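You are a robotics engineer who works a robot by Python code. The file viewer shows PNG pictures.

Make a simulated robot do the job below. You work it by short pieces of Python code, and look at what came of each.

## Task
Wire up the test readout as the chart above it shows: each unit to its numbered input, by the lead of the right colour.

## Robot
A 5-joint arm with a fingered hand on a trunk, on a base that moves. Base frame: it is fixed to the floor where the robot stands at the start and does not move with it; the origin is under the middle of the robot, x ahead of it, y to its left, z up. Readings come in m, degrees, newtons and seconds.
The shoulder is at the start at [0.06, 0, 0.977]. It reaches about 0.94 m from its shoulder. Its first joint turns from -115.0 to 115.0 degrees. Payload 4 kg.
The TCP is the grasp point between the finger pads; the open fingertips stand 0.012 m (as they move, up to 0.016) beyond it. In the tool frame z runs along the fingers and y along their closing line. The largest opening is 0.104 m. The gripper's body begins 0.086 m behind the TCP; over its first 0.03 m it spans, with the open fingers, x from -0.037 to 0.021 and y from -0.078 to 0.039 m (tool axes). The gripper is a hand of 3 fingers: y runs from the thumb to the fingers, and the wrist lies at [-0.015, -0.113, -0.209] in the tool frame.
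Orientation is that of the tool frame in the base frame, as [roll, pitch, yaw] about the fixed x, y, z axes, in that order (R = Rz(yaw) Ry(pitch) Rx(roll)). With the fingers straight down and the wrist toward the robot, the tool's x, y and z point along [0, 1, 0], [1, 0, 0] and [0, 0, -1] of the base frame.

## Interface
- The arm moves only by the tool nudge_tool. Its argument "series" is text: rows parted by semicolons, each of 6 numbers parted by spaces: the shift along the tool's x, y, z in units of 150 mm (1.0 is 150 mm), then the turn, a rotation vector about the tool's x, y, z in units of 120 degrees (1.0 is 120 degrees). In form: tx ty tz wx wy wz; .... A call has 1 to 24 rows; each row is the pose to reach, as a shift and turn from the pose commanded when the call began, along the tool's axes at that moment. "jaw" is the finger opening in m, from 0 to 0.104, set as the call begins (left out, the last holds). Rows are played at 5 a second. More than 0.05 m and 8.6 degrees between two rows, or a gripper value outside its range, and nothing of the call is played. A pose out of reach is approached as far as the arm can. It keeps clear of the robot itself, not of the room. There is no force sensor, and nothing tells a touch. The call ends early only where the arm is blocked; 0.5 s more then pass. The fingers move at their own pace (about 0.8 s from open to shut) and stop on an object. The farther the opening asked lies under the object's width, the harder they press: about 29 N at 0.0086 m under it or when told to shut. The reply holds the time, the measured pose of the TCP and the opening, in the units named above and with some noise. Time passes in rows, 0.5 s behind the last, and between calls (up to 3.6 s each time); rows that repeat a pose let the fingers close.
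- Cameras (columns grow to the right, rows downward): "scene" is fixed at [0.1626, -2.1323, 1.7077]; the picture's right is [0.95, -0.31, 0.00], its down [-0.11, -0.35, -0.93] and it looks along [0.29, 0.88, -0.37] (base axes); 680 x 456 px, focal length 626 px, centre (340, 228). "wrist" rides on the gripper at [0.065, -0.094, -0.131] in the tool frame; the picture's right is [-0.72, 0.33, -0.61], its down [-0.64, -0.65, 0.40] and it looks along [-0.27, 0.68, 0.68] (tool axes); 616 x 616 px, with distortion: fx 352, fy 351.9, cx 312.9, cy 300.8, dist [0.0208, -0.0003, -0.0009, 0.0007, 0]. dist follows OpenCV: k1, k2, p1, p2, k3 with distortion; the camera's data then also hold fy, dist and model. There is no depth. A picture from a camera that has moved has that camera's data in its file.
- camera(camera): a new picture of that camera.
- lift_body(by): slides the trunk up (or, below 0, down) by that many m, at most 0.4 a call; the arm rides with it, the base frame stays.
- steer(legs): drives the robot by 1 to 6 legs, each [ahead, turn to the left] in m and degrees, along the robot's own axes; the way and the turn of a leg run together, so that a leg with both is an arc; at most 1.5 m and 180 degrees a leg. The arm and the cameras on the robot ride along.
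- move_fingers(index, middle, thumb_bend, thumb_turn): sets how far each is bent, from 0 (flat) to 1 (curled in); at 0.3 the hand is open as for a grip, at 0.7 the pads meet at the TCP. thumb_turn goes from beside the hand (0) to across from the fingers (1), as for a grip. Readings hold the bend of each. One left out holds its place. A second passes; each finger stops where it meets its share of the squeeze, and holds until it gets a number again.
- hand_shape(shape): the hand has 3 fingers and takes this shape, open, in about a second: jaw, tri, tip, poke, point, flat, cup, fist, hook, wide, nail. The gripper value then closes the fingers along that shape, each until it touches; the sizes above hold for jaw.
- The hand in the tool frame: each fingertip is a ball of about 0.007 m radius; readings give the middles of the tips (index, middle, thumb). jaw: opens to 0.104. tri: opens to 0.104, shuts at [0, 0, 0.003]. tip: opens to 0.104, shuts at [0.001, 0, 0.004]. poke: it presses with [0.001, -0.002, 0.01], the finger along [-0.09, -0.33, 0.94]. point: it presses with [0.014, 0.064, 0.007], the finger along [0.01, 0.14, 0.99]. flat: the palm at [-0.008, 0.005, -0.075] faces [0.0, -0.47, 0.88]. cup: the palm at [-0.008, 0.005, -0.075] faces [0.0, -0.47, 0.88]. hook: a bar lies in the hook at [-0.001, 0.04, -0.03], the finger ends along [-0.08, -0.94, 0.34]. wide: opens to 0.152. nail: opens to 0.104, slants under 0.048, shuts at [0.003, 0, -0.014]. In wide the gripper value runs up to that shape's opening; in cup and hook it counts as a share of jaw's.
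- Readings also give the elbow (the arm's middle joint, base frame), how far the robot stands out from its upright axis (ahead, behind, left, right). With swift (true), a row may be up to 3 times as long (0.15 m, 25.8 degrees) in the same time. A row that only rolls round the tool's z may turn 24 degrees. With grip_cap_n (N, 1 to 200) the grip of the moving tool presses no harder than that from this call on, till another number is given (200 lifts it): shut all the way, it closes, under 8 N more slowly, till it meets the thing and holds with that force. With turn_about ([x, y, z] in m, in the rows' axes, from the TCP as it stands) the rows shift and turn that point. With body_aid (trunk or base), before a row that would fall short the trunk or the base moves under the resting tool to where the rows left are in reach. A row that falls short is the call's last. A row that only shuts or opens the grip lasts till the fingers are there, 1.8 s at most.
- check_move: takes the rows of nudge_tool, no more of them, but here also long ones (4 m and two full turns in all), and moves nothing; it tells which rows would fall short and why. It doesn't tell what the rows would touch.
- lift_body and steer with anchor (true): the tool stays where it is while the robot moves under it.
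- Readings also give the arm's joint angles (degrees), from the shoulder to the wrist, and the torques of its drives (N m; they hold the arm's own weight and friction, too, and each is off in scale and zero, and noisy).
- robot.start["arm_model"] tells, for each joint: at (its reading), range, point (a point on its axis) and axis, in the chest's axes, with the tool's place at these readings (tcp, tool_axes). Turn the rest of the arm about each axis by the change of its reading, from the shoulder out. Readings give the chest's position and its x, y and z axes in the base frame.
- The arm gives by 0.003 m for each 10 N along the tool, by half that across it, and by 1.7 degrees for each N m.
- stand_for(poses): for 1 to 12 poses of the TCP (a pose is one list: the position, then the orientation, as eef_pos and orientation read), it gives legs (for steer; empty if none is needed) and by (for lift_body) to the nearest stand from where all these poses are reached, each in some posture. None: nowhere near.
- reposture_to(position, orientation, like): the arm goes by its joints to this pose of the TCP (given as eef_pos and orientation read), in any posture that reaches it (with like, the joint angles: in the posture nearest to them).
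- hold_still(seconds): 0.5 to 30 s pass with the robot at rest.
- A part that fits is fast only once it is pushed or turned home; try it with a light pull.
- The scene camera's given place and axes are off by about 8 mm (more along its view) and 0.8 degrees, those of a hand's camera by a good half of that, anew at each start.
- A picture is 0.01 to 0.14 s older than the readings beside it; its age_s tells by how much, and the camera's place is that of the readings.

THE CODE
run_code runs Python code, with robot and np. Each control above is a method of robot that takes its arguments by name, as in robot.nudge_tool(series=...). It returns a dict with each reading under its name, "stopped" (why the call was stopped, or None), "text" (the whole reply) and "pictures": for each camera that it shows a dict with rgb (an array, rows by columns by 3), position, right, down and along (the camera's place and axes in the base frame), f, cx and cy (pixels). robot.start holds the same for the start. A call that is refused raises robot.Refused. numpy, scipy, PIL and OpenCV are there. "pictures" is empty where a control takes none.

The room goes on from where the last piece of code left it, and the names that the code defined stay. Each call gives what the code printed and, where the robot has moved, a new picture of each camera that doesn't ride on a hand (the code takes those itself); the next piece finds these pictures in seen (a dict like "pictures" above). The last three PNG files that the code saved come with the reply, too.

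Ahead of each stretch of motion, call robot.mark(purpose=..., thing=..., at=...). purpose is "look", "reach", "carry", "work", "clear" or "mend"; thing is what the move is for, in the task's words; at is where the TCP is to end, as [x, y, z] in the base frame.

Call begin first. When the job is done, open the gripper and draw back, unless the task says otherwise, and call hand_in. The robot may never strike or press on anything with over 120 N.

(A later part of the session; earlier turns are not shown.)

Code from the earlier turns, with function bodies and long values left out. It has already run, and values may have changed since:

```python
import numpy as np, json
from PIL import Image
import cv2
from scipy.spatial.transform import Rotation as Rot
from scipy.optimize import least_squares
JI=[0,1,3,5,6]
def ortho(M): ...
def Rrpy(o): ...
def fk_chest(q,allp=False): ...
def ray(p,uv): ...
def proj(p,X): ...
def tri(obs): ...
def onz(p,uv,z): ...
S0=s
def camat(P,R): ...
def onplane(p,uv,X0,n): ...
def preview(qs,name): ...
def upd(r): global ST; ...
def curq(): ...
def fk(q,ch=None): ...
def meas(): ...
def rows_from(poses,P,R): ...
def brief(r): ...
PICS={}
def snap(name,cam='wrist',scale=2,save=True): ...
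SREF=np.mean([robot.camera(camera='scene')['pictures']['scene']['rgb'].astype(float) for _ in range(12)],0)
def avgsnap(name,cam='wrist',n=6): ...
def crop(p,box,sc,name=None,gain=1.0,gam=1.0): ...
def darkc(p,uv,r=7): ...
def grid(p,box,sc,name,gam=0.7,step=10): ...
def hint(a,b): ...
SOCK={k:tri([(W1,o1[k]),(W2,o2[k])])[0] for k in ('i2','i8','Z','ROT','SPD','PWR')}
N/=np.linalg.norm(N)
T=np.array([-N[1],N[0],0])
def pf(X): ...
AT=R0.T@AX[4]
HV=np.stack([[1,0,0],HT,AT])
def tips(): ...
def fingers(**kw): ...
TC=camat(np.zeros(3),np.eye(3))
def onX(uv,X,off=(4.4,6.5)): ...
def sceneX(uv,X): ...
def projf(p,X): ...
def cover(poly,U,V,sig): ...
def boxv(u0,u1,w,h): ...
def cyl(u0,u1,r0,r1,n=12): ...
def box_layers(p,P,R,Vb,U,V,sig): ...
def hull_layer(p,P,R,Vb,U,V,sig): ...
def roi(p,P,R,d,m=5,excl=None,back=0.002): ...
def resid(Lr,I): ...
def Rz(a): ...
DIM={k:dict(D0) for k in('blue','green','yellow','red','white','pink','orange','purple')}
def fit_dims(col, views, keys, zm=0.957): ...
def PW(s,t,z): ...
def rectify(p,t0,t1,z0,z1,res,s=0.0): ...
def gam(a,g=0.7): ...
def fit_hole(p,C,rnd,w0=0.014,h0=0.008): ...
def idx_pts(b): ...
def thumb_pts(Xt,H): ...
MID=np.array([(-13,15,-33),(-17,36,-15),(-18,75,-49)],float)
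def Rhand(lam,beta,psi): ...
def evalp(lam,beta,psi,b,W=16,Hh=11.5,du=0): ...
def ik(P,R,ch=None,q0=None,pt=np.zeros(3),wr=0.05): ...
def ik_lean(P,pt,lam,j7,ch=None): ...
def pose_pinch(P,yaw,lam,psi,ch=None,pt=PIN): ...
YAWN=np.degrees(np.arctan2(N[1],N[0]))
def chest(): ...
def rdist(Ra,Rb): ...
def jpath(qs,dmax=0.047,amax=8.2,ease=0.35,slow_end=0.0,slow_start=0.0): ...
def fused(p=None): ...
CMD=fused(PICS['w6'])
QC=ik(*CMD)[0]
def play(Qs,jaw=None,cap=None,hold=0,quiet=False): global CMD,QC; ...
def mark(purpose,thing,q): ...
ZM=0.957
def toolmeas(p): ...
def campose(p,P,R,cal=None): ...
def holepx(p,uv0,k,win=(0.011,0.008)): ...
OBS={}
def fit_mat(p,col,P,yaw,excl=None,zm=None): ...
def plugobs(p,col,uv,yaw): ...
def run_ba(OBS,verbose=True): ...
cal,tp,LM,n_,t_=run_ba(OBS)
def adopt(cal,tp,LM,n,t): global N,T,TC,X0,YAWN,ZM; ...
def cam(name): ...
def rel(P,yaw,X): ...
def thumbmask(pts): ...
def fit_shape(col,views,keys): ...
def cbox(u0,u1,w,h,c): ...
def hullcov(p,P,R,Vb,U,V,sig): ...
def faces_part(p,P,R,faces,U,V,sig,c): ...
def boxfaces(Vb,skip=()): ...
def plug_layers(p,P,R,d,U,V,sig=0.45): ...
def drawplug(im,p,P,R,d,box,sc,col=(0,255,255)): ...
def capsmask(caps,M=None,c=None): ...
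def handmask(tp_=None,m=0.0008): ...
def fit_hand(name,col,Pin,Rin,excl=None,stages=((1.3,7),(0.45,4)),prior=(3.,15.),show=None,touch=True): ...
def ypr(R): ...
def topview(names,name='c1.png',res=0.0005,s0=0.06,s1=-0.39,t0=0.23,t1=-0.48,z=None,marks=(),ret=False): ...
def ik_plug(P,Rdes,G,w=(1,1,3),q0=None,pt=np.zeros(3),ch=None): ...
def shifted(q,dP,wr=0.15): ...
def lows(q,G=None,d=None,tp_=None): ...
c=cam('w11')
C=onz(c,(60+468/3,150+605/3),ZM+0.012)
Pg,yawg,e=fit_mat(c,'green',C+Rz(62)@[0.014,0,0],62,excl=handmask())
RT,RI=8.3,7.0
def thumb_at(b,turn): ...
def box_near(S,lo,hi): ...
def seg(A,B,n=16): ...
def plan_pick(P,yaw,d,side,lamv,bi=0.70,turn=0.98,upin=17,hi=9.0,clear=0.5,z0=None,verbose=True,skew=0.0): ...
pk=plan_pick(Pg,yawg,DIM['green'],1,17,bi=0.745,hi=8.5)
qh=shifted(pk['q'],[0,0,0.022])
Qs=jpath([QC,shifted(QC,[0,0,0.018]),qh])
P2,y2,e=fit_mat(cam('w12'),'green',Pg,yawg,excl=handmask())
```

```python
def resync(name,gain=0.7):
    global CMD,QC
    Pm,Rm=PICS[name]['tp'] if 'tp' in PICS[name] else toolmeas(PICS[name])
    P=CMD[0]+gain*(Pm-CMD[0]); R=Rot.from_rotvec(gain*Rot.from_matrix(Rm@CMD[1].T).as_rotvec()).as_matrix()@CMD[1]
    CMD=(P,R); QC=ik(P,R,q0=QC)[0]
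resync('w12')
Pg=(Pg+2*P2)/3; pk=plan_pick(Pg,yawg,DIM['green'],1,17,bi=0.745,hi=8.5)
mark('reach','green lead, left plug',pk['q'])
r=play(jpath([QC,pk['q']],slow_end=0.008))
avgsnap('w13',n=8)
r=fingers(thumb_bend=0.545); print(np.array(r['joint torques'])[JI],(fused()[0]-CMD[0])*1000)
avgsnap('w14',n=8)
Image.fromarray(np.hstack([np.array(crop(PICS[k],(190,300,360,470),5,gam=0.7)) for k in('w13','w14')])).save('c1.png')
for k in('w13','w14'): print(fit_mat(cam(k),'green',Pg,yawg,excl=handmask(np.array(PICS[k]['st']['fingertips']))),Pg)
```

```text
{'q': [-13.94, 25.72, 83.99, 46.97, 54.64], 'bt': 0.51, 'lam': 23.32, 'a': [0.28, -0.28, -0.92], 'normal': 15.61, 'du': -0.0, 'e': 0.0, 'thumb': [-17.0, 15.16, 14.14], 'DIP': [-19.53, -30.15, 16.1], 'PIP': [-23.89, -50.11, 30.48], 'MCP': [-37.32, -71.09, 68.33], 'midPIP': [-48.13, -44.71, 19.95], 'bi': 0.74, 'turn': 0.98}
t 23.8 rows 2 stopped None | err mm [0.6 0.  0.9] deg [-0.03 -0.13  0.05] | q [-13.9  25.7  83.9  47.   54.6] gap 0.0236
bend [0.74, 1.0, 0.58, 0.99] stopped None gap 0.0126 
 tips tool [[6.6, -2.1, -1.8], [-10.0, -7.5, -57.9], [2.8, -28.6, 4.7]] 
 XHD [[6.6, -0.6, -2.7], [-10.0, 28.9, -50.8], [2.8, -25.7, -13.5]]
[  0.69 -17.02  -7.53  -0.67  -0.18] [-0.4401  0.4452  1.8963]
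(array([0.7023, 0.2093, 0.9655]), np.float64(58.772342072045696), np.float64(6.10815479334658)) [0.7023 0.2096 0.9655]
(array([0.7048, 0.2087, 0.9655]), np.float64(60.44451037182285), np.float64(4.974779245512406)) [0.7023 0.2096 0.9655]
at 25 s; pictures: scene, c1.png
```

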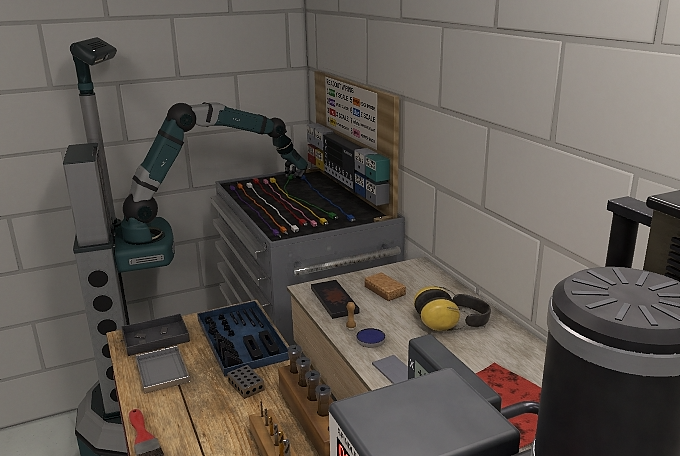

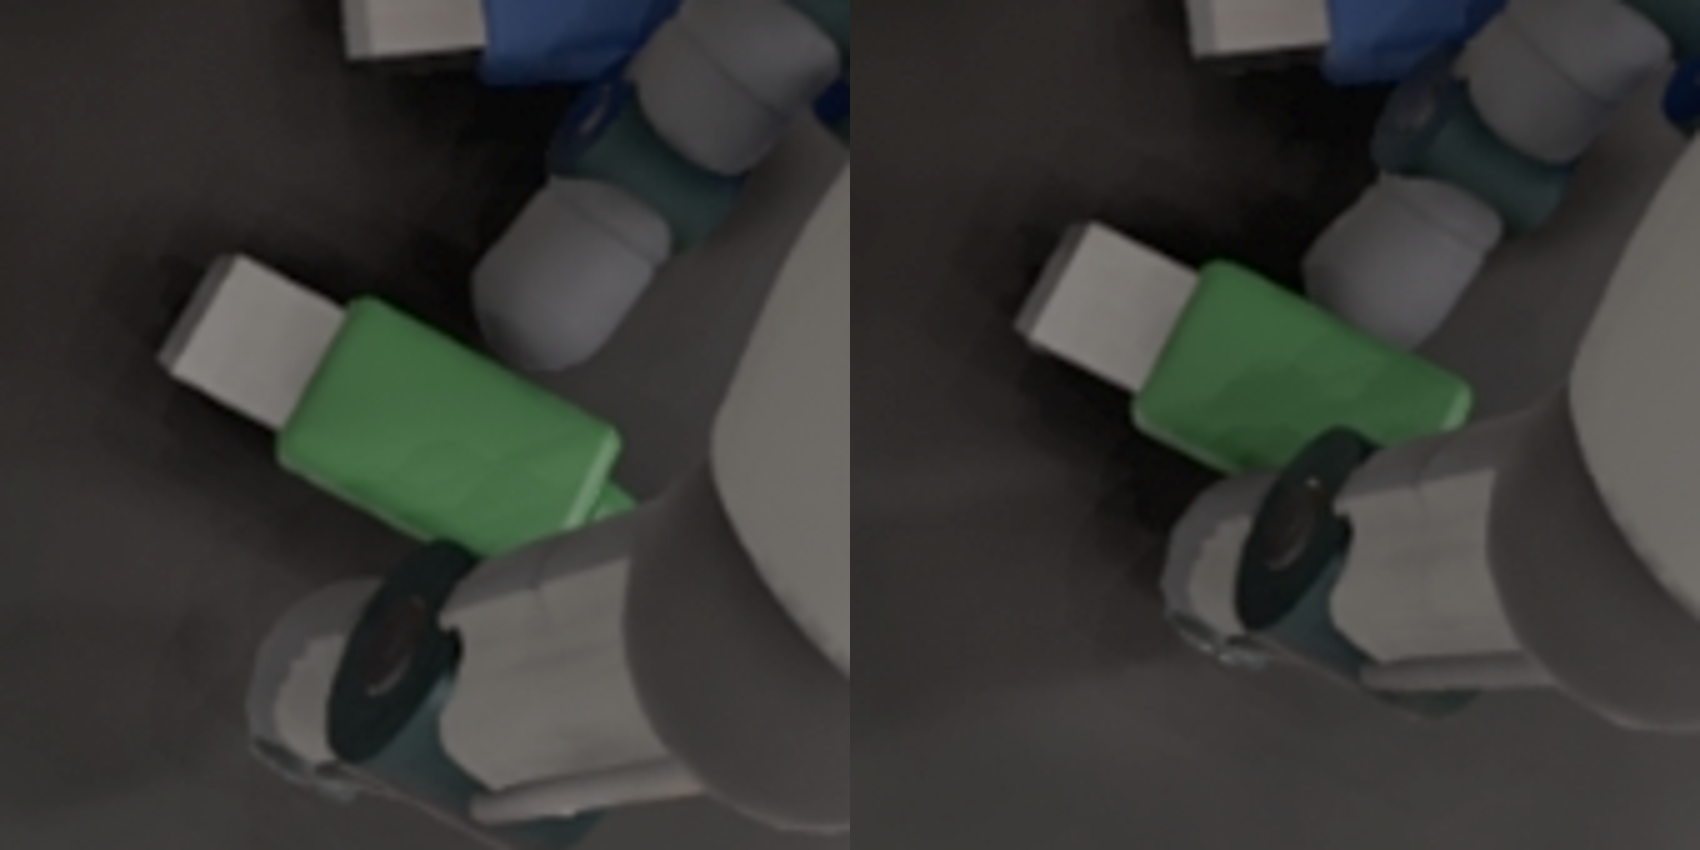

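```python
def handmask(tp_=None,m=0.0006):
    tp_=tips() if tp_ is None else tp_; X=HV@tp_[2]*1000; Tp=thumb_pts(X[0],X[1]); Tp[:2]+=X-Tp[0]; Tp=Tp@HV/1000
    Xi=HV@tp_[0]*1000; b=np.interp(-Xi[2],[-7.4,-0.1,10.8],[.70,.73,.77]); I=idx_pts(b); I[:2]+=Xi-I[0]; I=I@HV/1000
    dx=np.array([1.,0,0])
    M=capsmask([(Tp[0],Tp[1],0.0088+m,0.0092+m),(Tp[1]+dx*0.004,Tp[1]-dx*0.003,0.0100+m,0.0100+m),(Tp[1],Tp[2],0.0088+m,0.0095+m),(Tp[2],Tp[3],0.012,0.016),(I[0]+(I[1]-I[0])*0.12,I[1],0.0070+m,0.008+m),(I[1],I[1],0.010+m,0.01+m),(I[1],I[2],0.009+m,0.010+m),(I[2],I[3],0.011+m,0.012+m)])
    cv2.fillPoly(M,[np.array([(400,228),(430,206),(470,206),(616,236),(616,550),(540,480),(482,385),(400,420),(340,360),(380,290)],np.int32)],1); return M
for k in ('w12','w13','w14'):
    Pt,Rt=toolmeas(PICS[k]); Pw,yw,e=fit_mat(cam(k),'green',Pg,yawg,excl=handmask(np.array(PICS[k]['st']['fingertips'])))
    G=(Rt.T@(Pw-Pt),Rt.T@Rz(yw)); print('flat: index',(G[1].T@(tips()[0]-G[0])*1000).round(1),'thumb',(G[1].T@(tips()[2]-G[0])*1000).round(1),'a',G[1].T@AT)
    GP,GR=fit_hand(k,'green',*G,stages=((0.45,4),),show='c1.png' if k=='w14' else 'c2.png')
G14=G
```

```text
flat: index [-14.7 -15.3  22.9] thumb [-16.2  12.1  25.7] a [ 0.28   -0.2821 -0.9176]
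fit [ 0.2  0.  -0.1  0.5 -3.7  0.4] sd [0.1 0.1 0.4 0.6 0.5 0.1] rms 6.0 index in plug [-14.8 -13.6  22.7] thumb [-15.   22.8  31.8] a [ 0.219 -0.293 -0.931]
flat: index [-13.9 -16.3   2.3] thumb [-15.6  11.    5.1] a [ 0.2817 -0.2806 -0.9176]
fit [ 0.2 -0.1 -0.6 -0.1 -3.4  0.4] sd [0.  0.1 0.4 0.6 0.4 0.1] rms 6.0 index in plug [-15.4 -14.7   2.5] thumb [-15.8  21.6  12. ] a [ 0.225 -0.28  -0.933]
flat: index [-15.7 -12.4   4.1] thumb [-16.5  15.    7. ] a [ 0.2732 -0.2893 -0.9174]
fit [-0.3  0.3  2.   1.1  6.3 -0.8] sd [0.1 0.1 0.6 0.6 0.8 0.2] rms 4.9 index in plug [-15.4 -12.7   2. ] thumb [-16.9  14.7   4.2] a [ 0.376 -0.302 -0.876]
at 25 s; pictures: c2.png, c1.png
```

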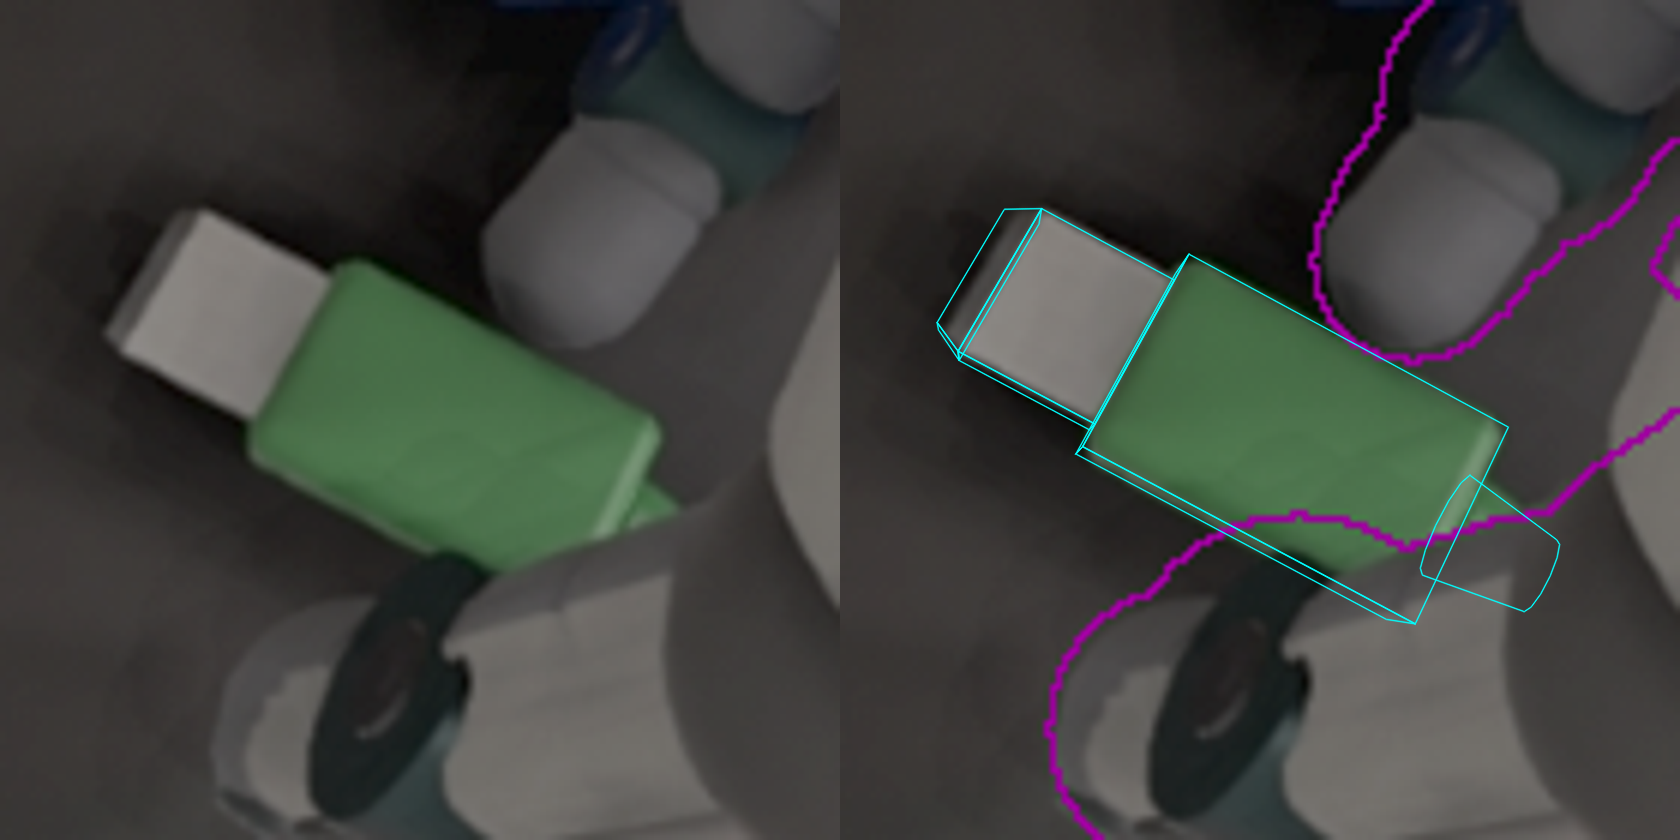

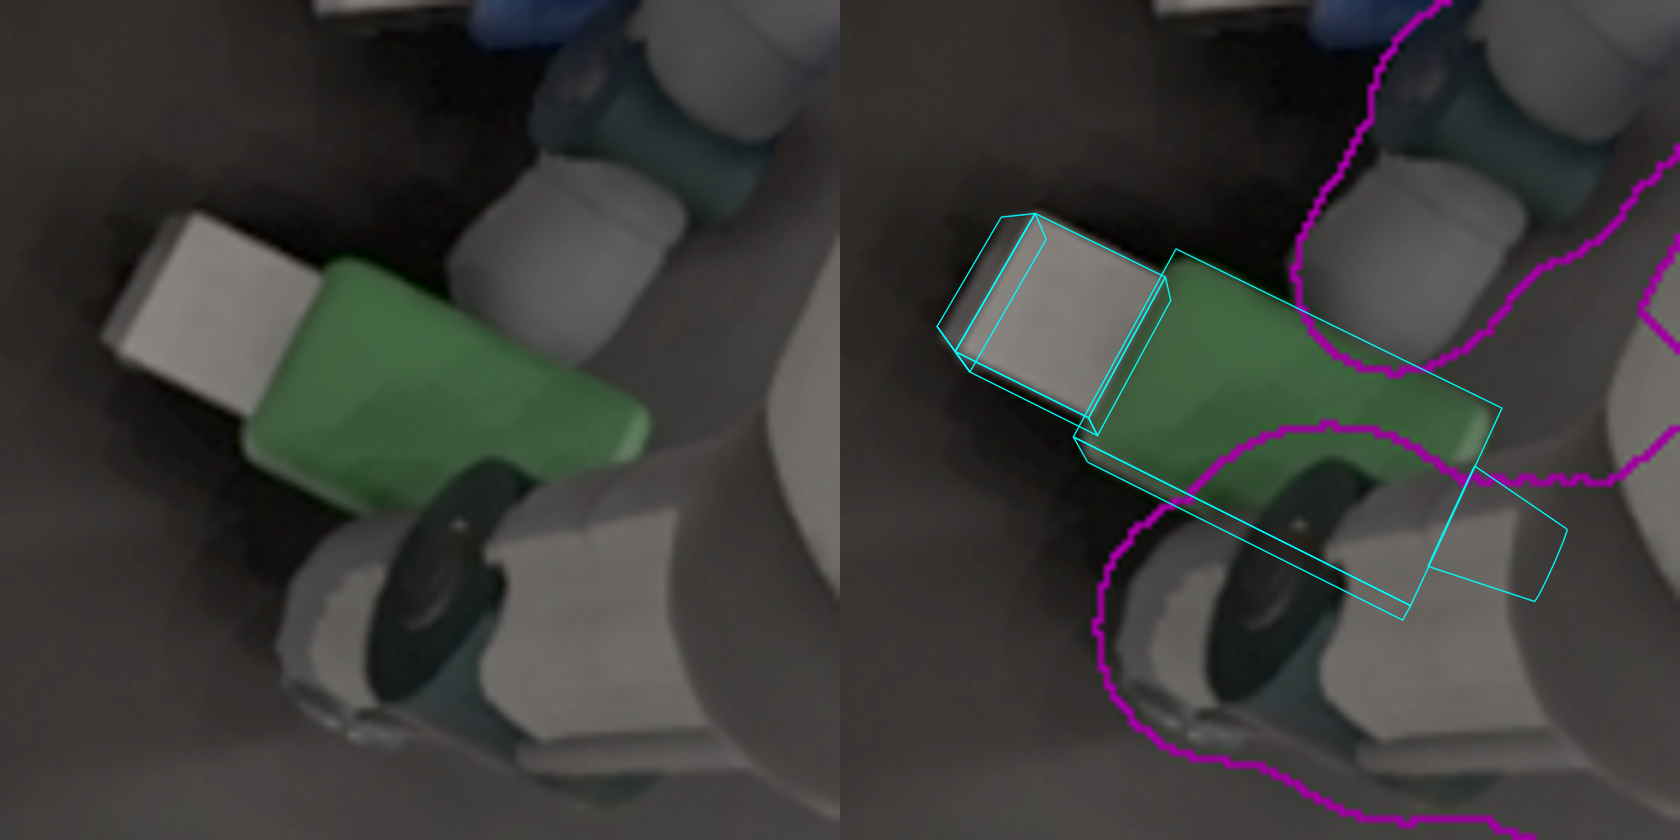

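```python
views=[]
for nm,P_,y_ in (('w11',Pg,yawg),('w12',Pg,yawg),('w13',Pg,yawg),('w14',Pg,yawg),('w8',LM['Lgreen']+Rz(97)@[0.008,0,0],97),('w7',LM['Lgreen']+Rz(97)@[0.008,0,0],97)):
    exm=handmask(np.array(PICS[nm]['st']['fingertips'])); P,y,e=fit_mat(cam(nm),'green',P_,y_,excl=exm); views.append((cam(nm),P,y,exm))
DIM['green'].update(Ln=0.0133,lt=0.002)
dd,ps=fit_shape('green',views,['L','W','Ln','Wn','lt','tp','ch','Lb','rb0','rb1'])
ims=[]
for v,(P,R) in zip(views,ps):
    c=projf(v[0],P-R[:,0]*0.008)[0]; box=(int(c[0])-52,int(c[1])-52,int(c[0])+52,int(c[1])+52); im=np.array(crop(v[0],box,6,gam=0.65)); drawplug(im,v[0],P,R,dd,box,6); ims.append(im)
Image.fromarray(np.vstack([np.hstack(ims[:3]),np.hstack(ims[3:])])).save('c1.png')
DIM['green'].update(dd)
for k,v,(Pw,Rw) in zip(('w11','w12','w13','w14','w8','w7'),views,ps):
    Pt,Rt=PICS[k].get('tp') or toolmeas(PICS[k]); G=(Rt.T@(Pw-Pt),Rt.T@Rw); fit_hand(k,'green',*G,stages=((0.45,4),))
    if k=='w14': G14=G
```

```text
green {'L': 28.26, 'W': 16.09, 'Ln': 13.03, 'Wn': 12.1, 'lt': 1.77, 'tp': 0.67, 'ch': 1.21, 'Lb': 8.43, 'rb0': 4.22, 'rb1': 2.62} 5.7
fit [-0.   0.1 -0.3  0.7  0.1  0. ] sd [0.  0.1 0.2 0.9 0.2 0.1] rms 6.7 index in plug [-42.7 -24.2   5.5] thumb [-31.6  14.4  16.7] a [ 0.084 -0.101 -0.991]
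fit [ 0.1  0.   0.   0.5 -3.9  0.5] sd [0.1 0.1 0.5 0.7 0.6 0.1] rms 5.7 index in plug [-14.8 -13.5  22.6] thumb [-14.9  22.9  31.7] a [ 0.214 -0.293 -0.932]
fit [ 0.1 -0.  -0.3 -0.2 -3.6  0.4] sd [0.1 0.1 0.4 0.7 0.5 0.1] rms 5.8 index in plug [-15.5 -14.7   2.2] thumb [-15.8  21.5  11.7] a [ 0.222 -0.279 -0.934]
fit [-0.   0.1  0.2  1.6 -1.3  0.4] sd [0.  0.1 0.4 0.7 0.8 0.2] rms 4.6 index in plug [-15.8 -12.3   4.3] thumb [-16.4  15.2   6.4] a [ 0.251 -0.316 -0.915]
fit [-0.2 -0.5 -1.4 -2.2 -1.5  0.4] sd [0.1 0.2 0.7 0.8 0.7 0.2] rms 4.7 index in plug [-15.2 -16.8   7.1] thumb [-18.5  23.   14.4] a [ 0.009 -0.158 -0.987]
fit [ 0.3  0.1  0.8 -1.2 -1.6  0.2] sd [0.1 0.2 1.  0.7 1.  0.2] rms 4.0 index in plug [-11.6 -26.4  54.3] thumb [-16.3  15.8  61.9] a [ 0.009 -0.184 -0.983]
at 25 s; pictures: c1.png
```

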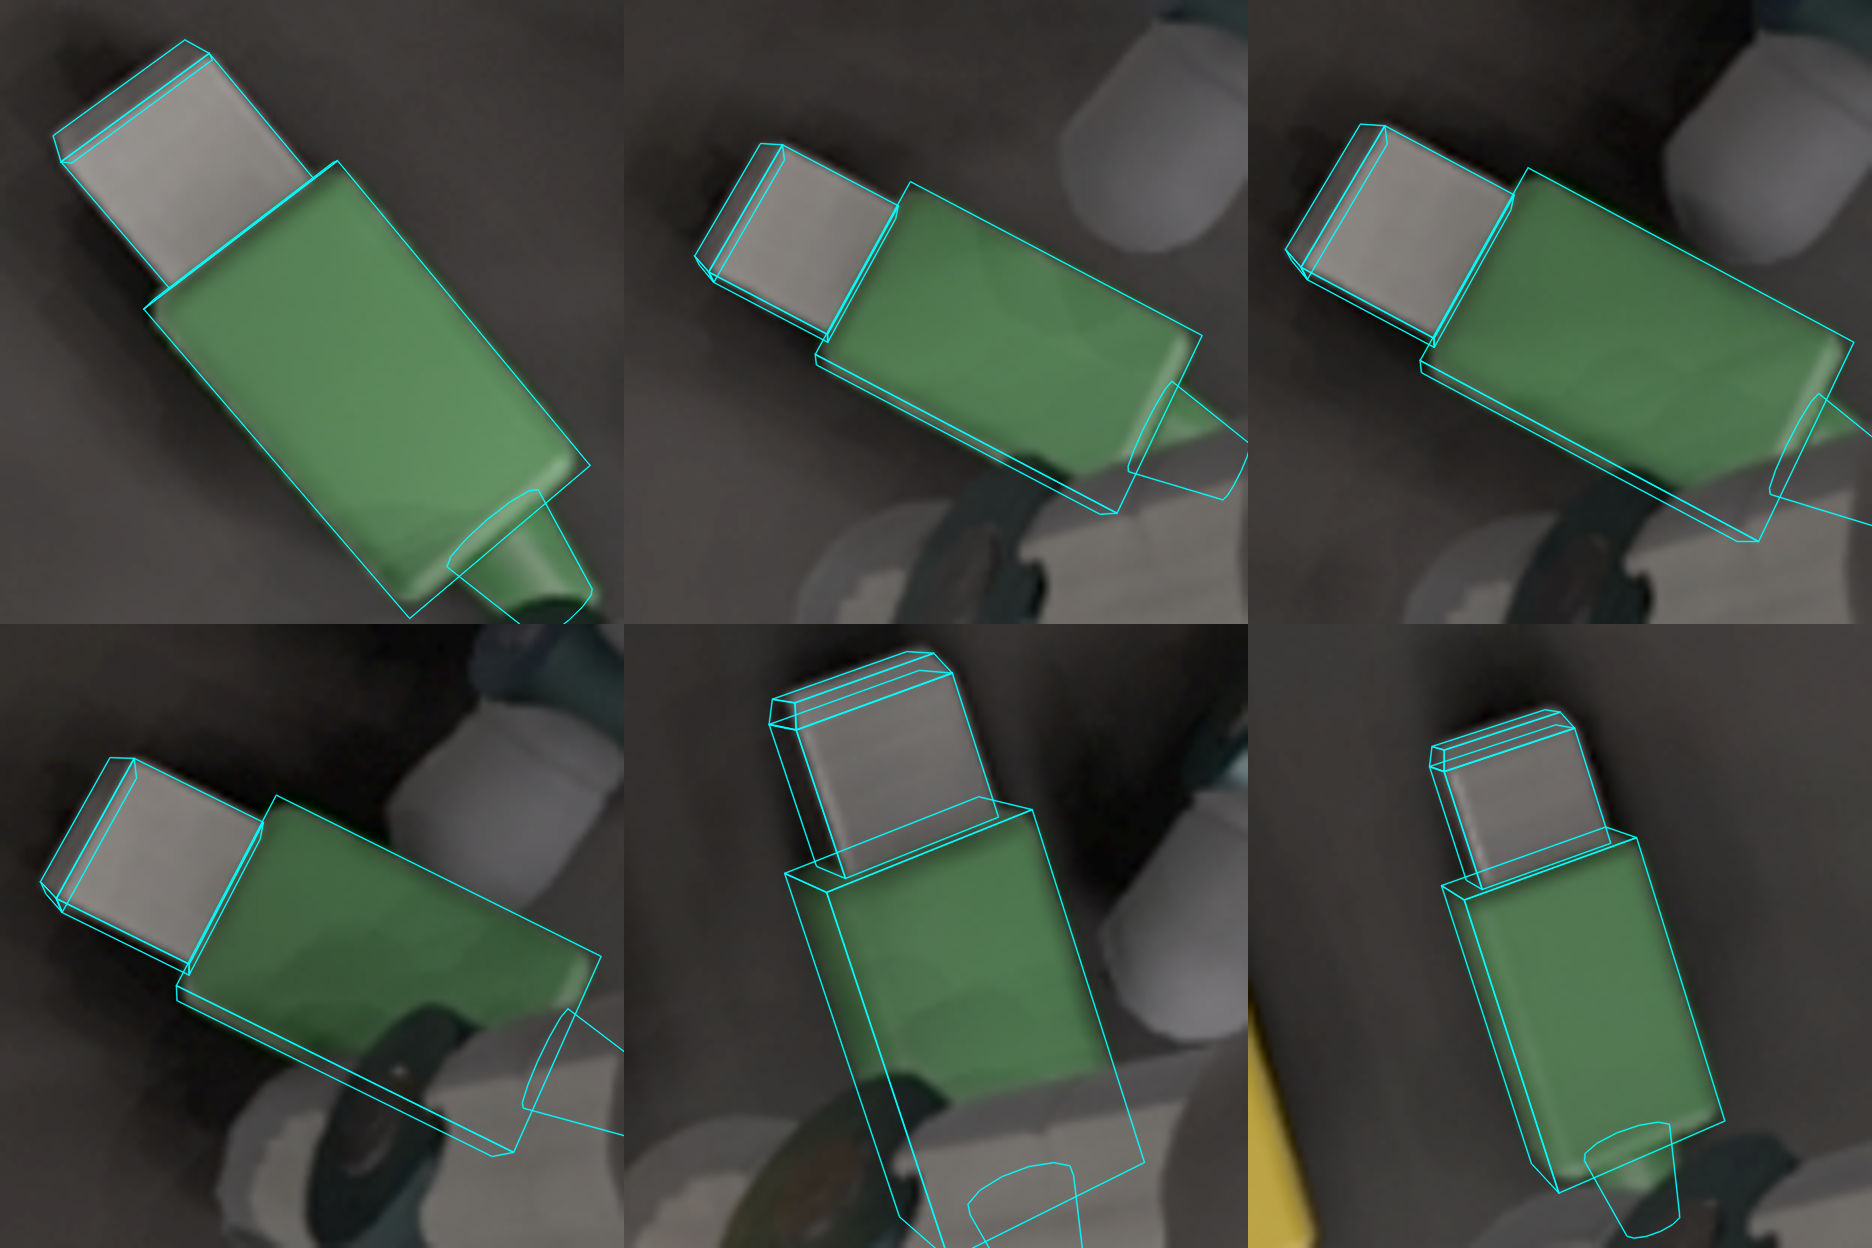

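```python
for k in ('blue','green','yellow','red'): DIM[k].update(L=0.0282,W=0.0161,H=0.012,Ln=0.013,Wn=0.0121,Hn=0.008,lt=0.0018,tp=0.0008,ch=0.0012,Lb=0.0085,rb0=0.0042,rb1=0.0027)
G=G14; RN=Rz(YAWN)
qs,er=ik_plug(SOCK['i1']-N*0.062+[0,0,-0.030],RN,G,w=(0.2,1,3)); print(qs,er,lows(qs,G,DIM['green']))
qa=shifted(QC,[0,0,0.02])
Qs=jpath([QC,qa,qs],slow_start=0.008); print(len(Qs),[lows(q,G,DIM['green'])['plug'] for q in Qs])
mark('carry','green lead to input 1',qs)
r=play(Qs,hold=1); print(tips()*1000)
crop(avgsnap('w15',n=10),(0,0,616,616),2,'c2.png',gam=0.7)
G15=fit_hand('w15','green',*G,show='c1.png')
```

```text
[ 0.073  22.5067 83.1068 58.4062 97.0902] [15.7 -0.   0. ] {'tip': 33.9, 'DIP': 40.8, 'thumb': 42.7, 'midPIP': 36.0, 'plug': 32.6}
10 [2.8, 19.0, 25.6, 29.1, 31.4, 32.8, 33.5, 33.5, 33.0, 32.6]
t 27.6 rows 11 stopped None | err mm [ 0.4 -0.7  1.1] deg [-0.03 -0.03 -0.  ] | q [ 0.2 22.5 82.9 58.6 97. ] gap 0.0133
[[  5.2  -1.9  -3.3]
 [-10.   -7.5 -57.9]
 [  2.7 -30.6   3.8]]
fit [ -0.7   4.6  32.2  29.9 -15.5  -1.1] sd [0.1 0.2 0.9 1.1 0.3 0.2] rms 7.1 index in plug [-22.2 -28.4 -12.9] thumb [-23.2  -1.1 -24.5] a [ 0.059 -0.719 -0.693]
at 28 s; pictures: scene, c2.png, c1.png
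```

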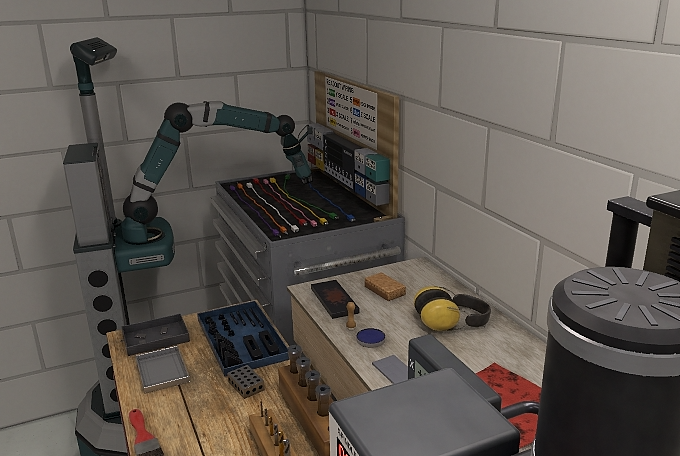

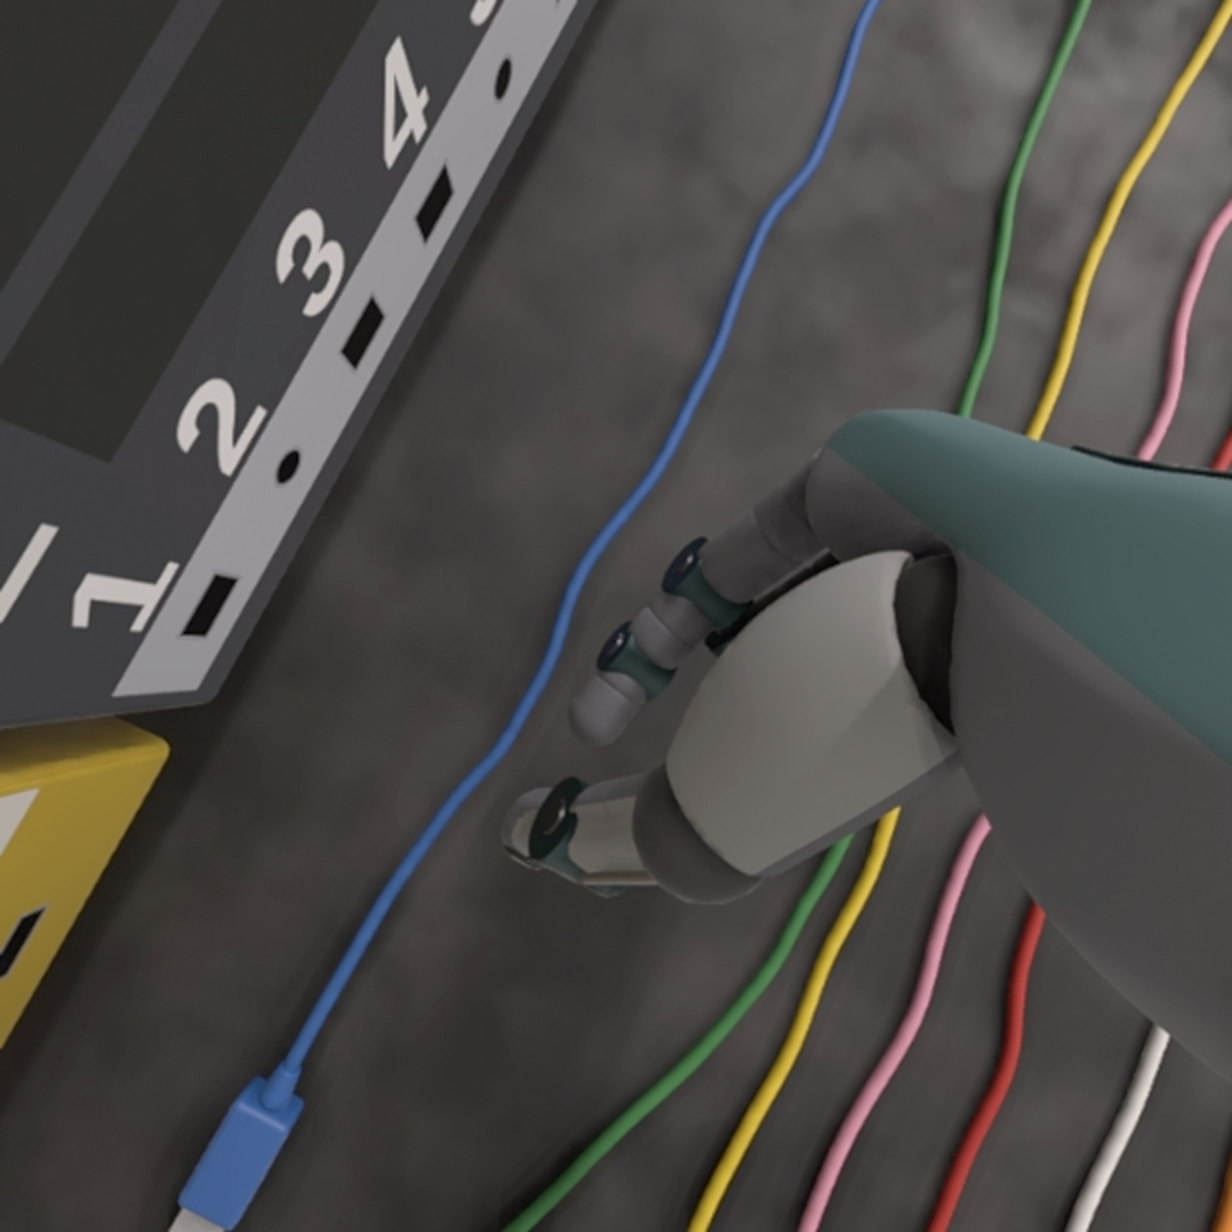

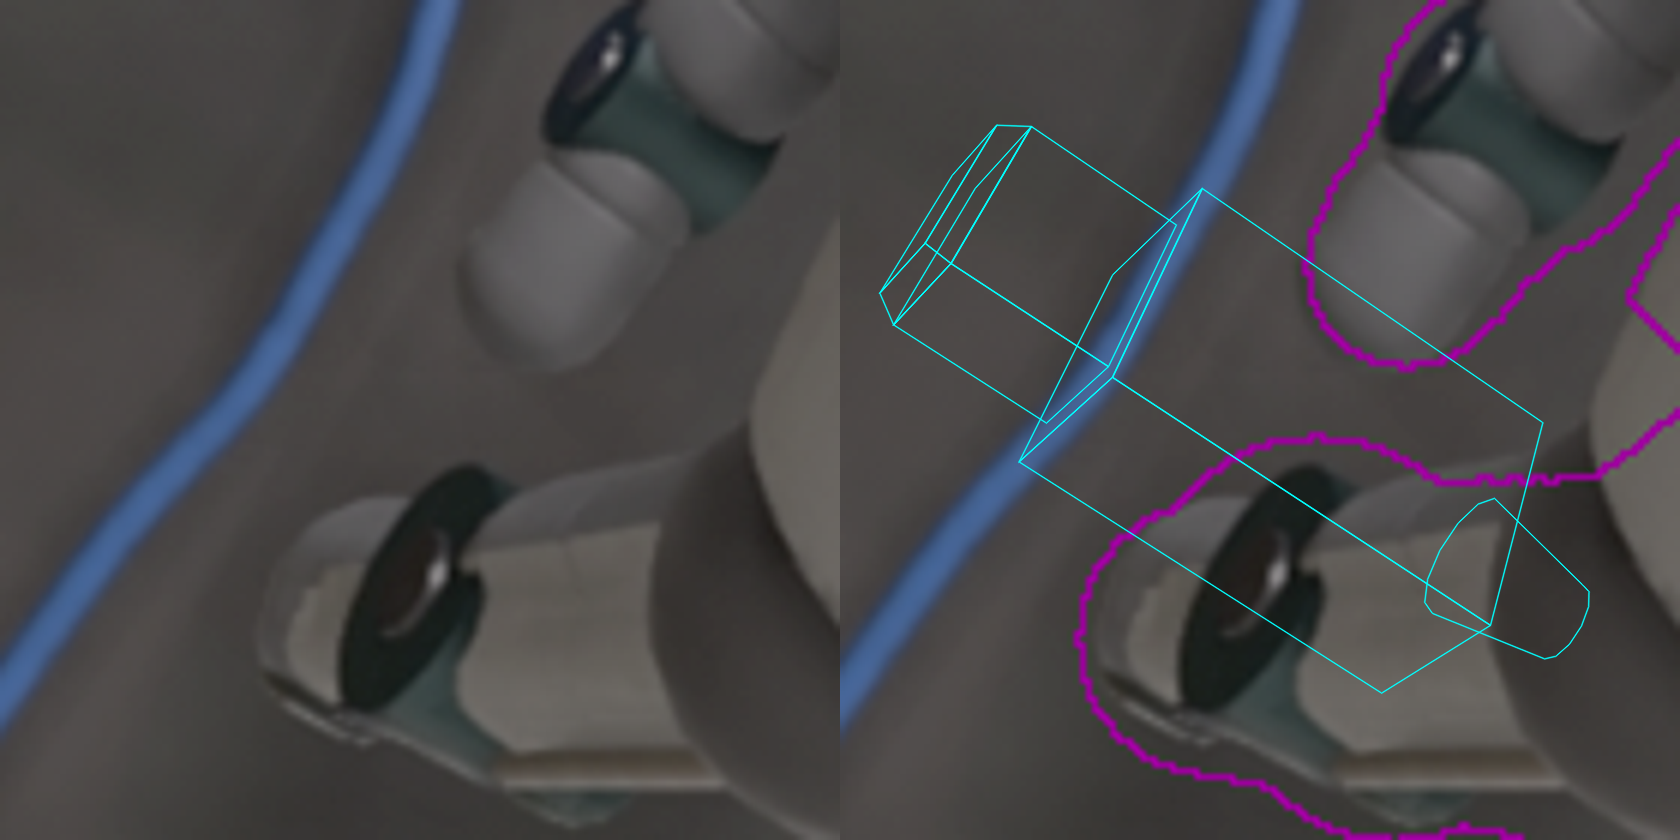

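```python
grid(avgsnap('s7','scene',n=12),(245,150,325,205),14,'c1.png',gam=0.55,step=5)
c=cam('w15'); OBS['w15']={}
for k,uv in dict(i1=(104,303),i2=(144,233),i3=(181,166),i4=(217,102),i5=(251.5,39.5)).items():
    OBS['w15'][k],x=holepx(c,uv,k); print(k,x,OBS['w15'][k]-projf(c,SOCK[k])[0])
cal,tp,LM,n_,t_=run_ba(OBS); adopt(cal,tp,LM,n_,t_); print(ZM)
```

```text
i1 [-0.2111 -0.3508 13.05    8.8096] [ 2.7923 -2.9154]
i2 [0.0619 0.1289 7.3093 8.4   ] [ 2.4769 -2.8724]
i3 [ 0.019  -0.3684 13.0625  8.8255] [ 2.5562 -2.6222]
i4 [ 0.0103 -0.0076 13.0605  8.8863] [ 2.4984 -2.4296]
i5 [0.2597 0.3825 7.369  8.4   ] [ 2.1632 -2.3858]
cal [-2.79 -1.52 -0.89 -0.32 -0.33 -0.14] sd [0.44 0.81 0.84 0.09 0.08 0.1 ]
plane [  -0.26   -0.02 1029.21 1109.25    0.02] [0.68 0.13 1.17 1.06 0.13] plug z 969.01 1.22
t {'X': 118.8, 'Y': 34.7, 'EDG': 118.9, 'HND': 34.8, 'i1': -35.3, 'i2': -66.3, 'i3': -97.3, 'i4': -128.3, 'i5': -159.3, 'i6': -190.3, 'i7': -221.3, 'i8': -252.3, 'Z': -321.2, 'ROT': -405.0, 'SPD': -321.1, 'PWR': -405.1}
w1 rms 0.23 pose corr [-0.13  0.    0.11  0.01  0.   -0.02]
w5 rms 0.42 pose corr [ 0.14 -0.08  0.12 -0.01 -0.01 -0.01]
w2 rms 0.33 pose corr [-0.45 -0.5  -0.13 -0.03  0.05  0.04]
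w6 rms 0.36 pose corr [ 0.25  0.18 -0.12 -0.02 -0.04 -0.01]
w7 rms 0.39 pose corr [ 0.02  0.04 -0.08  0.03  0.03 -0.01]
w15 rms 0.41 pose corr [ 0.12  0.31  0.1  -0.01 -0.   -0.  ]
tips [ 1.1  1.  -0.9 -2.1 -0.2 -1.2 -0.1 -0.5]
0.9590061344716029
at 28 s; pictures: c1.png
```

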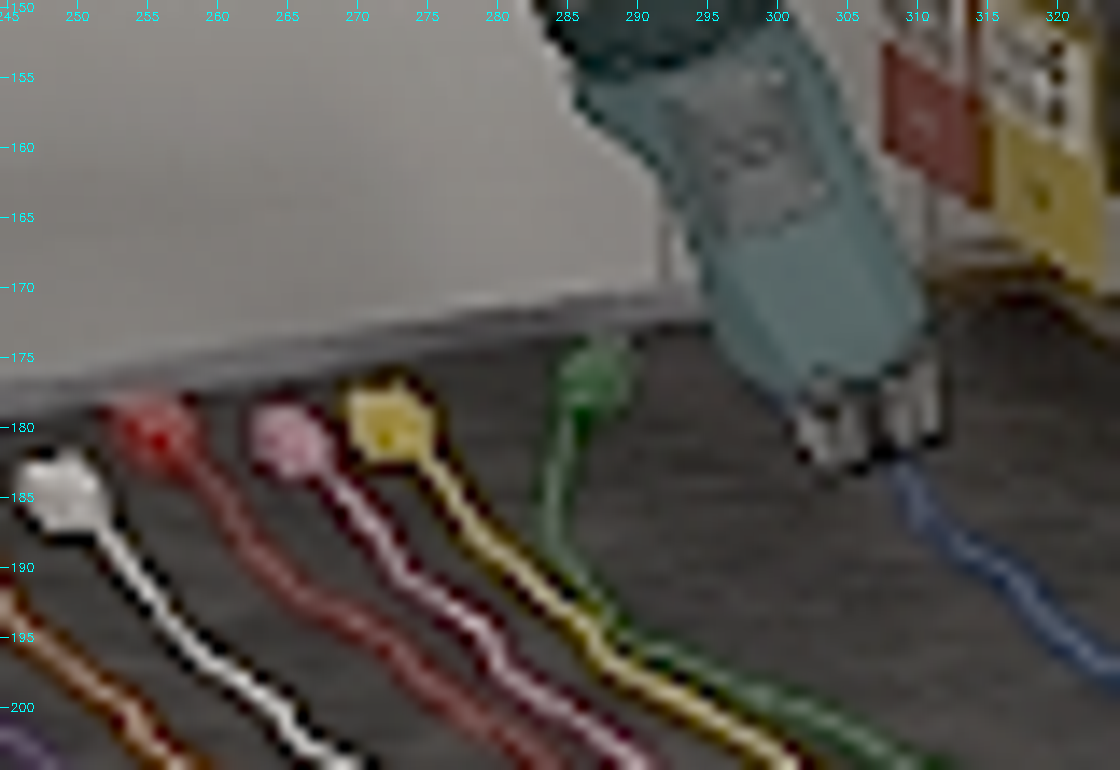

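```python
SR=dict(S0); SR['rgb']=np.clip(SREF,0,255).astype(np.uint8)
so={'X':(309.7,138.5),'Y':(318,143.2),'HND':(318.8,163.2),'Z':(358.8,166.3),'ROT':(370.2,173),'PWR':(370,196.3),'SPD':(359.3,189.3)}
so={k:darkc(SR,uv,r=2) for k,uv in so.items()}; print(so)
def colc(p,uv,rgb,r=5):
    u,v=int(uv[0]),int(uv[1]); a=p['rgb'][v-r:v+r+1,u-r:u+r+1].astype(float); w=np.clip(a.max(2)-np.percentile(a.max(2),30),0,None)**2; yy,xx=np.mgrid[-r:r+1,-r:r+1]
    return np.array([u+(w*xx).sum()/w.sum(),v+(w*yy).sum()/w.sum()])
pts=[(SOCK[k],so[k],1.) for k in so]
for k,uv in dict(Lblue=(301.5,176.3),Lgreen=(283,178.3),Lyellow=(273.3,179.4),Lpink=(265.3,180.8),Lred=(255.5,180),Rblue=(350,217),Rgreen=(336.3,218.5),Ryellow=(322.8,220.5)).items():
    pts.append((LM[k]+T*(-0.006 if k[0]=='L' else 0.006)-[0,0,0.004],np.array(uv),0.4))
def scam(x):
    c=dict(S0); M=Rot.from_rotvec(x[3:],degrees=True).as_matrix()@ortho(np.stack([S0['right'],S0['down'],S0['along']],1)); c.update(position=S0['position']+x[:3]/1000,right=M[:,0],down=M[:,1],along=M[:,2]); return c
s_=least_squares(lambda x:np.concatenate([(projf(scam(x),X)[0]-uv)*w/0.2 for X,uv,w in pts]+[x[:3]/10,x[3:]/0.8]),np.zeros(6)); print(s_.x,s_.fun.round(1)); SC=scam(s_.x)
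def scene(name,n=16):
    c=dict(SC); c['rgb']=avgsnap(name,'scene',n=n)['rgb']; return c
a=onz(SC,(287,176.3),ZM+0.006); b=onz(SC,(284.3,184),ZM+0.003); yawg=np.degrees(np.arctan2(a[1]-b[1],a[0]-b[0])); Pg=a+Rz(yawg)@[0.014,0,0]; print(a,b,yawg,Pg)
RT,RI=7.4,4.6
pk=plan_pick(Pg,yawg,DIM['green'],1,17,bi=0.745,hi=8)
qh=shifted(pk['q'],[0,0,0.028])
mark('mend','green lead, left plug (it slid out; grip anew)',pk['q'])
r=fingers(thumb_bend=0.46)
resync('w15'); r=play(jpath([QC,qh]),cap=12)
crop(avgsnap('w16',n=8),(130,230,400,500),4,'c1.png',gam=0.7)
```

```text
{'X': array([309.6962, 138.3683]), 'Y': array([317.9744, 143.2238]), 'HND': array([318.6429, 163.3259]), 'Z': array([358.606 , 166.5006]), 'ROT': array([370.154 , 173.0606]), 'PWR': array([370. , 196.5]), 'SPD': array([359.    , 189.3462])}
[-12.2998  -1.818   -7.4743  -0.1823   0.7985   0.1607] [ 0.7 -0.   0.2 -0.8 -0.6 -0.2  0.7  0.1 -0.2 -0.1 -0.1  0.1 -1.2 -0.4  0.6  0.5 -1.1  0.3  0.5  0.2  0.3  0.5  0.   0.3 -0.   1.   0.7  0.2  0.1  0.3 -1.2
 -0.2 -0.7 -0.2  1.   0.2]
[0.6847 0.2022 0.965 ] [0.6534 0.1178 0.962 ] 69.66721052399996 [0.6896 0.2153 0.965 ]
{'q': [-15.03, 27.13, 80.92, 51.41, 44.46], 'bt': 0.53, 'lam': 20.54, 'a': [0.2, -0.29, -0.94], 'normal': 13.36, 'du': -0.0, 'e': 0.0, 'thumb': [-16.6, 14.57, 12.29], 'DIP': [-18.91, -27.75, 15.87], 'PIP': [-22.09, -47.63, 30.67], 'MCP': [-32.4, -68.38, 69.61], 'midPIP': [-47.11, -42.26, 22.13], 'bi': 0.74, 'turn': 0.98}
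bend [0.74, 1.0, 0.49, 0.99] stopped None gap 0.0231 
 tips tool [[5.2, -1.9, -3.3], [-10.0, -7.5, -57.9], [2.0, -40.1, 4.0]] 
 XHD [[5.2, 0.5, -3.8], [-10.0, 28.9, -50.8], [2.0, -34.4, -20.9]]
t 31.0 rows 10 stopped None | err mm [-0.2  0.   0.1] deg [-0.12  0.29 -0.09] | q [-14.9  26.5  77.4  55.9  44.4] gap 0.0231
at 31 s; pictures: scene, c1.png
```

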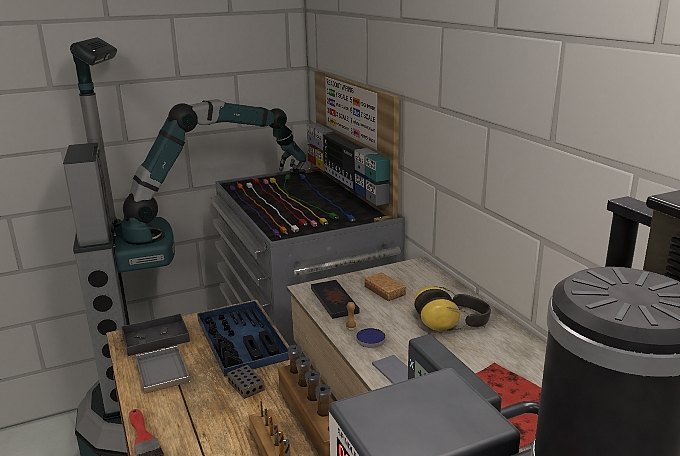

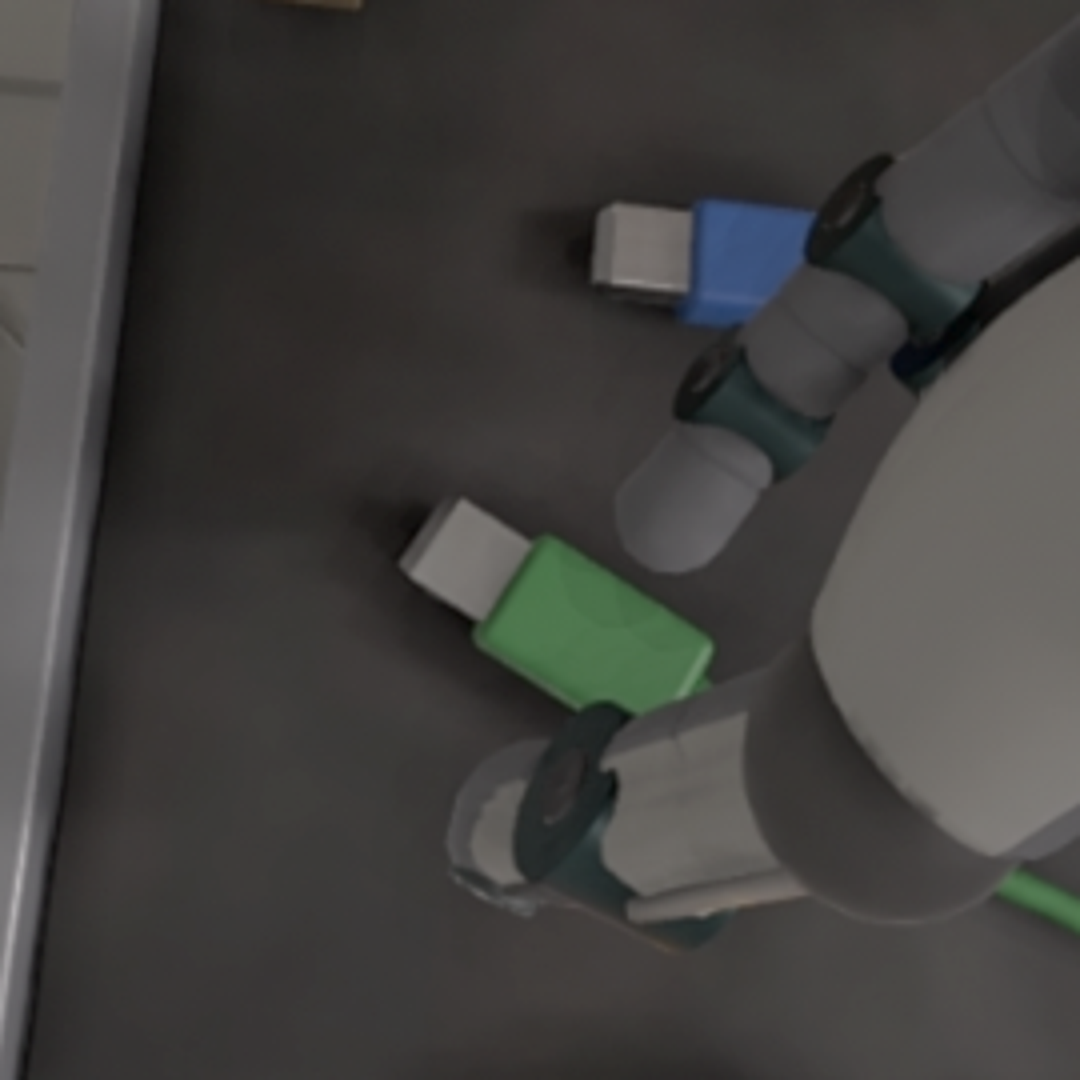

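```python
Pg,yawg,e=fit_mat(cam('w16'),'green',Pg,yawg,excl=handmask()); print(Pg,yawg,e)
resync('w16'); pk=plan_pick(Pg,yawg,DIM['green'],1,18,bi=0.745,hi=7.2,clear=1.5,upin=17.5)
mark('reach','green lead, left plug',pk['q'])
r=play(jpath([QC,pk['q']],slow_end=0.008),cap=15)
r=fingers(thumb_bend=0.62); print(np.array(r['joint torques'])[JI],(fused()[0]-CMD[0])*1000)
def flatG(name,col,P,yaw):
    Pt,Rt=toolmeas(PICS[name]); tp_=np.array(PICS[name]['st']['fingertips']); Pw,yw,e=fit_mat(cam(name),col,P,yaw,excl=handmask(tp_))
    G=(Rt.T@(Pw-Pt),Rt.T@Rz(yw)); print('flat: moved',rel(P,yaw,Pw),round(yw-yaw,1),'index',(G[1].T@(tp_[0]-G[0])*1000).round(1),'thumb',(G[1].T@(tp_[2]-G[0])*1000).round(1),'a',(G[1].T@AT).round(3),'rms',round(e,1)); return G
avgsnap('w17',n=10); G17=flatG('w17','green',Pg,yawg); fit_hand('w17','green',*G17,stages=((0.45,4),),show='c1.png')
qa=shifted(QC,[0,0,0.02]); mark('carry','green lead to input 1',qa)
r=play(jpath([QC,qa],slow_start=0.008),hold=1); print(tips()*1000)
avgsnap('w18',n=10); G18=fit_hand('w18','green',*G17,show='c2.png')
```

```text
[0.6887 0.2115 0.965 ] 65.20274334734911 4.964094028784904
{'q': [-14.52, 24.73, 85.41, 47.09, 49.3], 'bt': 0.53, 'lam': 22.77, 'a': [0.25, -0.3, -0.92], 'normal': 4.94, 'du': -0.0, 'e': 0.0, 'thumb': [-17.04, 13.99, 11.32], 'DIP': [-19.93, -28.64, 15.14], 'PIP': [-24.01, -48.3, 30.0], 'MCP': [-36.39, -68.47, 68.65], 'midPIP': [-48.54, -42.82, 20.2], 'bi': 0.74, 'turn': 0.98}
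t 32.0 rows 3 stopped None | err mm [ 0.6 -0.3  1.9] deg [ 0.22 -0.51 -0.13] | q [-14.4  24.4  85.8  46.5  49.3] gap 0.0215
bend [0.74, 1.0, 0.58, 1.0] stopped None gap 0.0109 
 tips tool [[5.0, -1.8, -1.9], [-10.0, -7.5, -57.9], [1.4, -26.9, 4.3]] 
 XHD [[5.0, -0.3, -2.6], [-10.0, 28.9, -50.8], [1.4, -24.1, -12.8]]
[  1.37 -13.25  -5.24  -0.16  -0.29] [0.0586 0.7718 4.0021]
flat: moved [ 1.  -2.1  6. ] 1.8 index [-17.6 -12.2   3.4] thumb [-17.8  13.8   5.5] a [ 0.241 -0.314 -0.918] rms 5.1
fit [-0.1  0.2  1.1  2.2  0.9  0. ] sd [0.  0.1 0.4 0.6 0.8 0.2] rms 4.9 index in plug [-17.6 -12.4   2.6] thumb [-17.8  13.7   3.8] a [ 0.255 -0.349 -0.902]
t 34.4 rows 3 stopped None | err mm [-0.1 -0.3 -0.1] deg [ 0.01 -0.31 -0.03] | q [-14.4  23.7  83.6  49.6  49.2] gap 0.0109
[[  6.4   2.3   0.2]
 [-10.   -7.5 -57.9]
 [ -1.  -23.7   3.8]]
fit [-1.2 -2.1  1.5  7.6  3.9  9.4] sd [0.  0.1 0.4 0.6 0.8 0.2] rms 7.8 index in plug [-16.8 -12.9   0.5] thumb [-17.1  14.3   0.3] a [ 0.237 -0.472 -0.849]
at 34 s; pictures: scene, c1.png, c2.png
```

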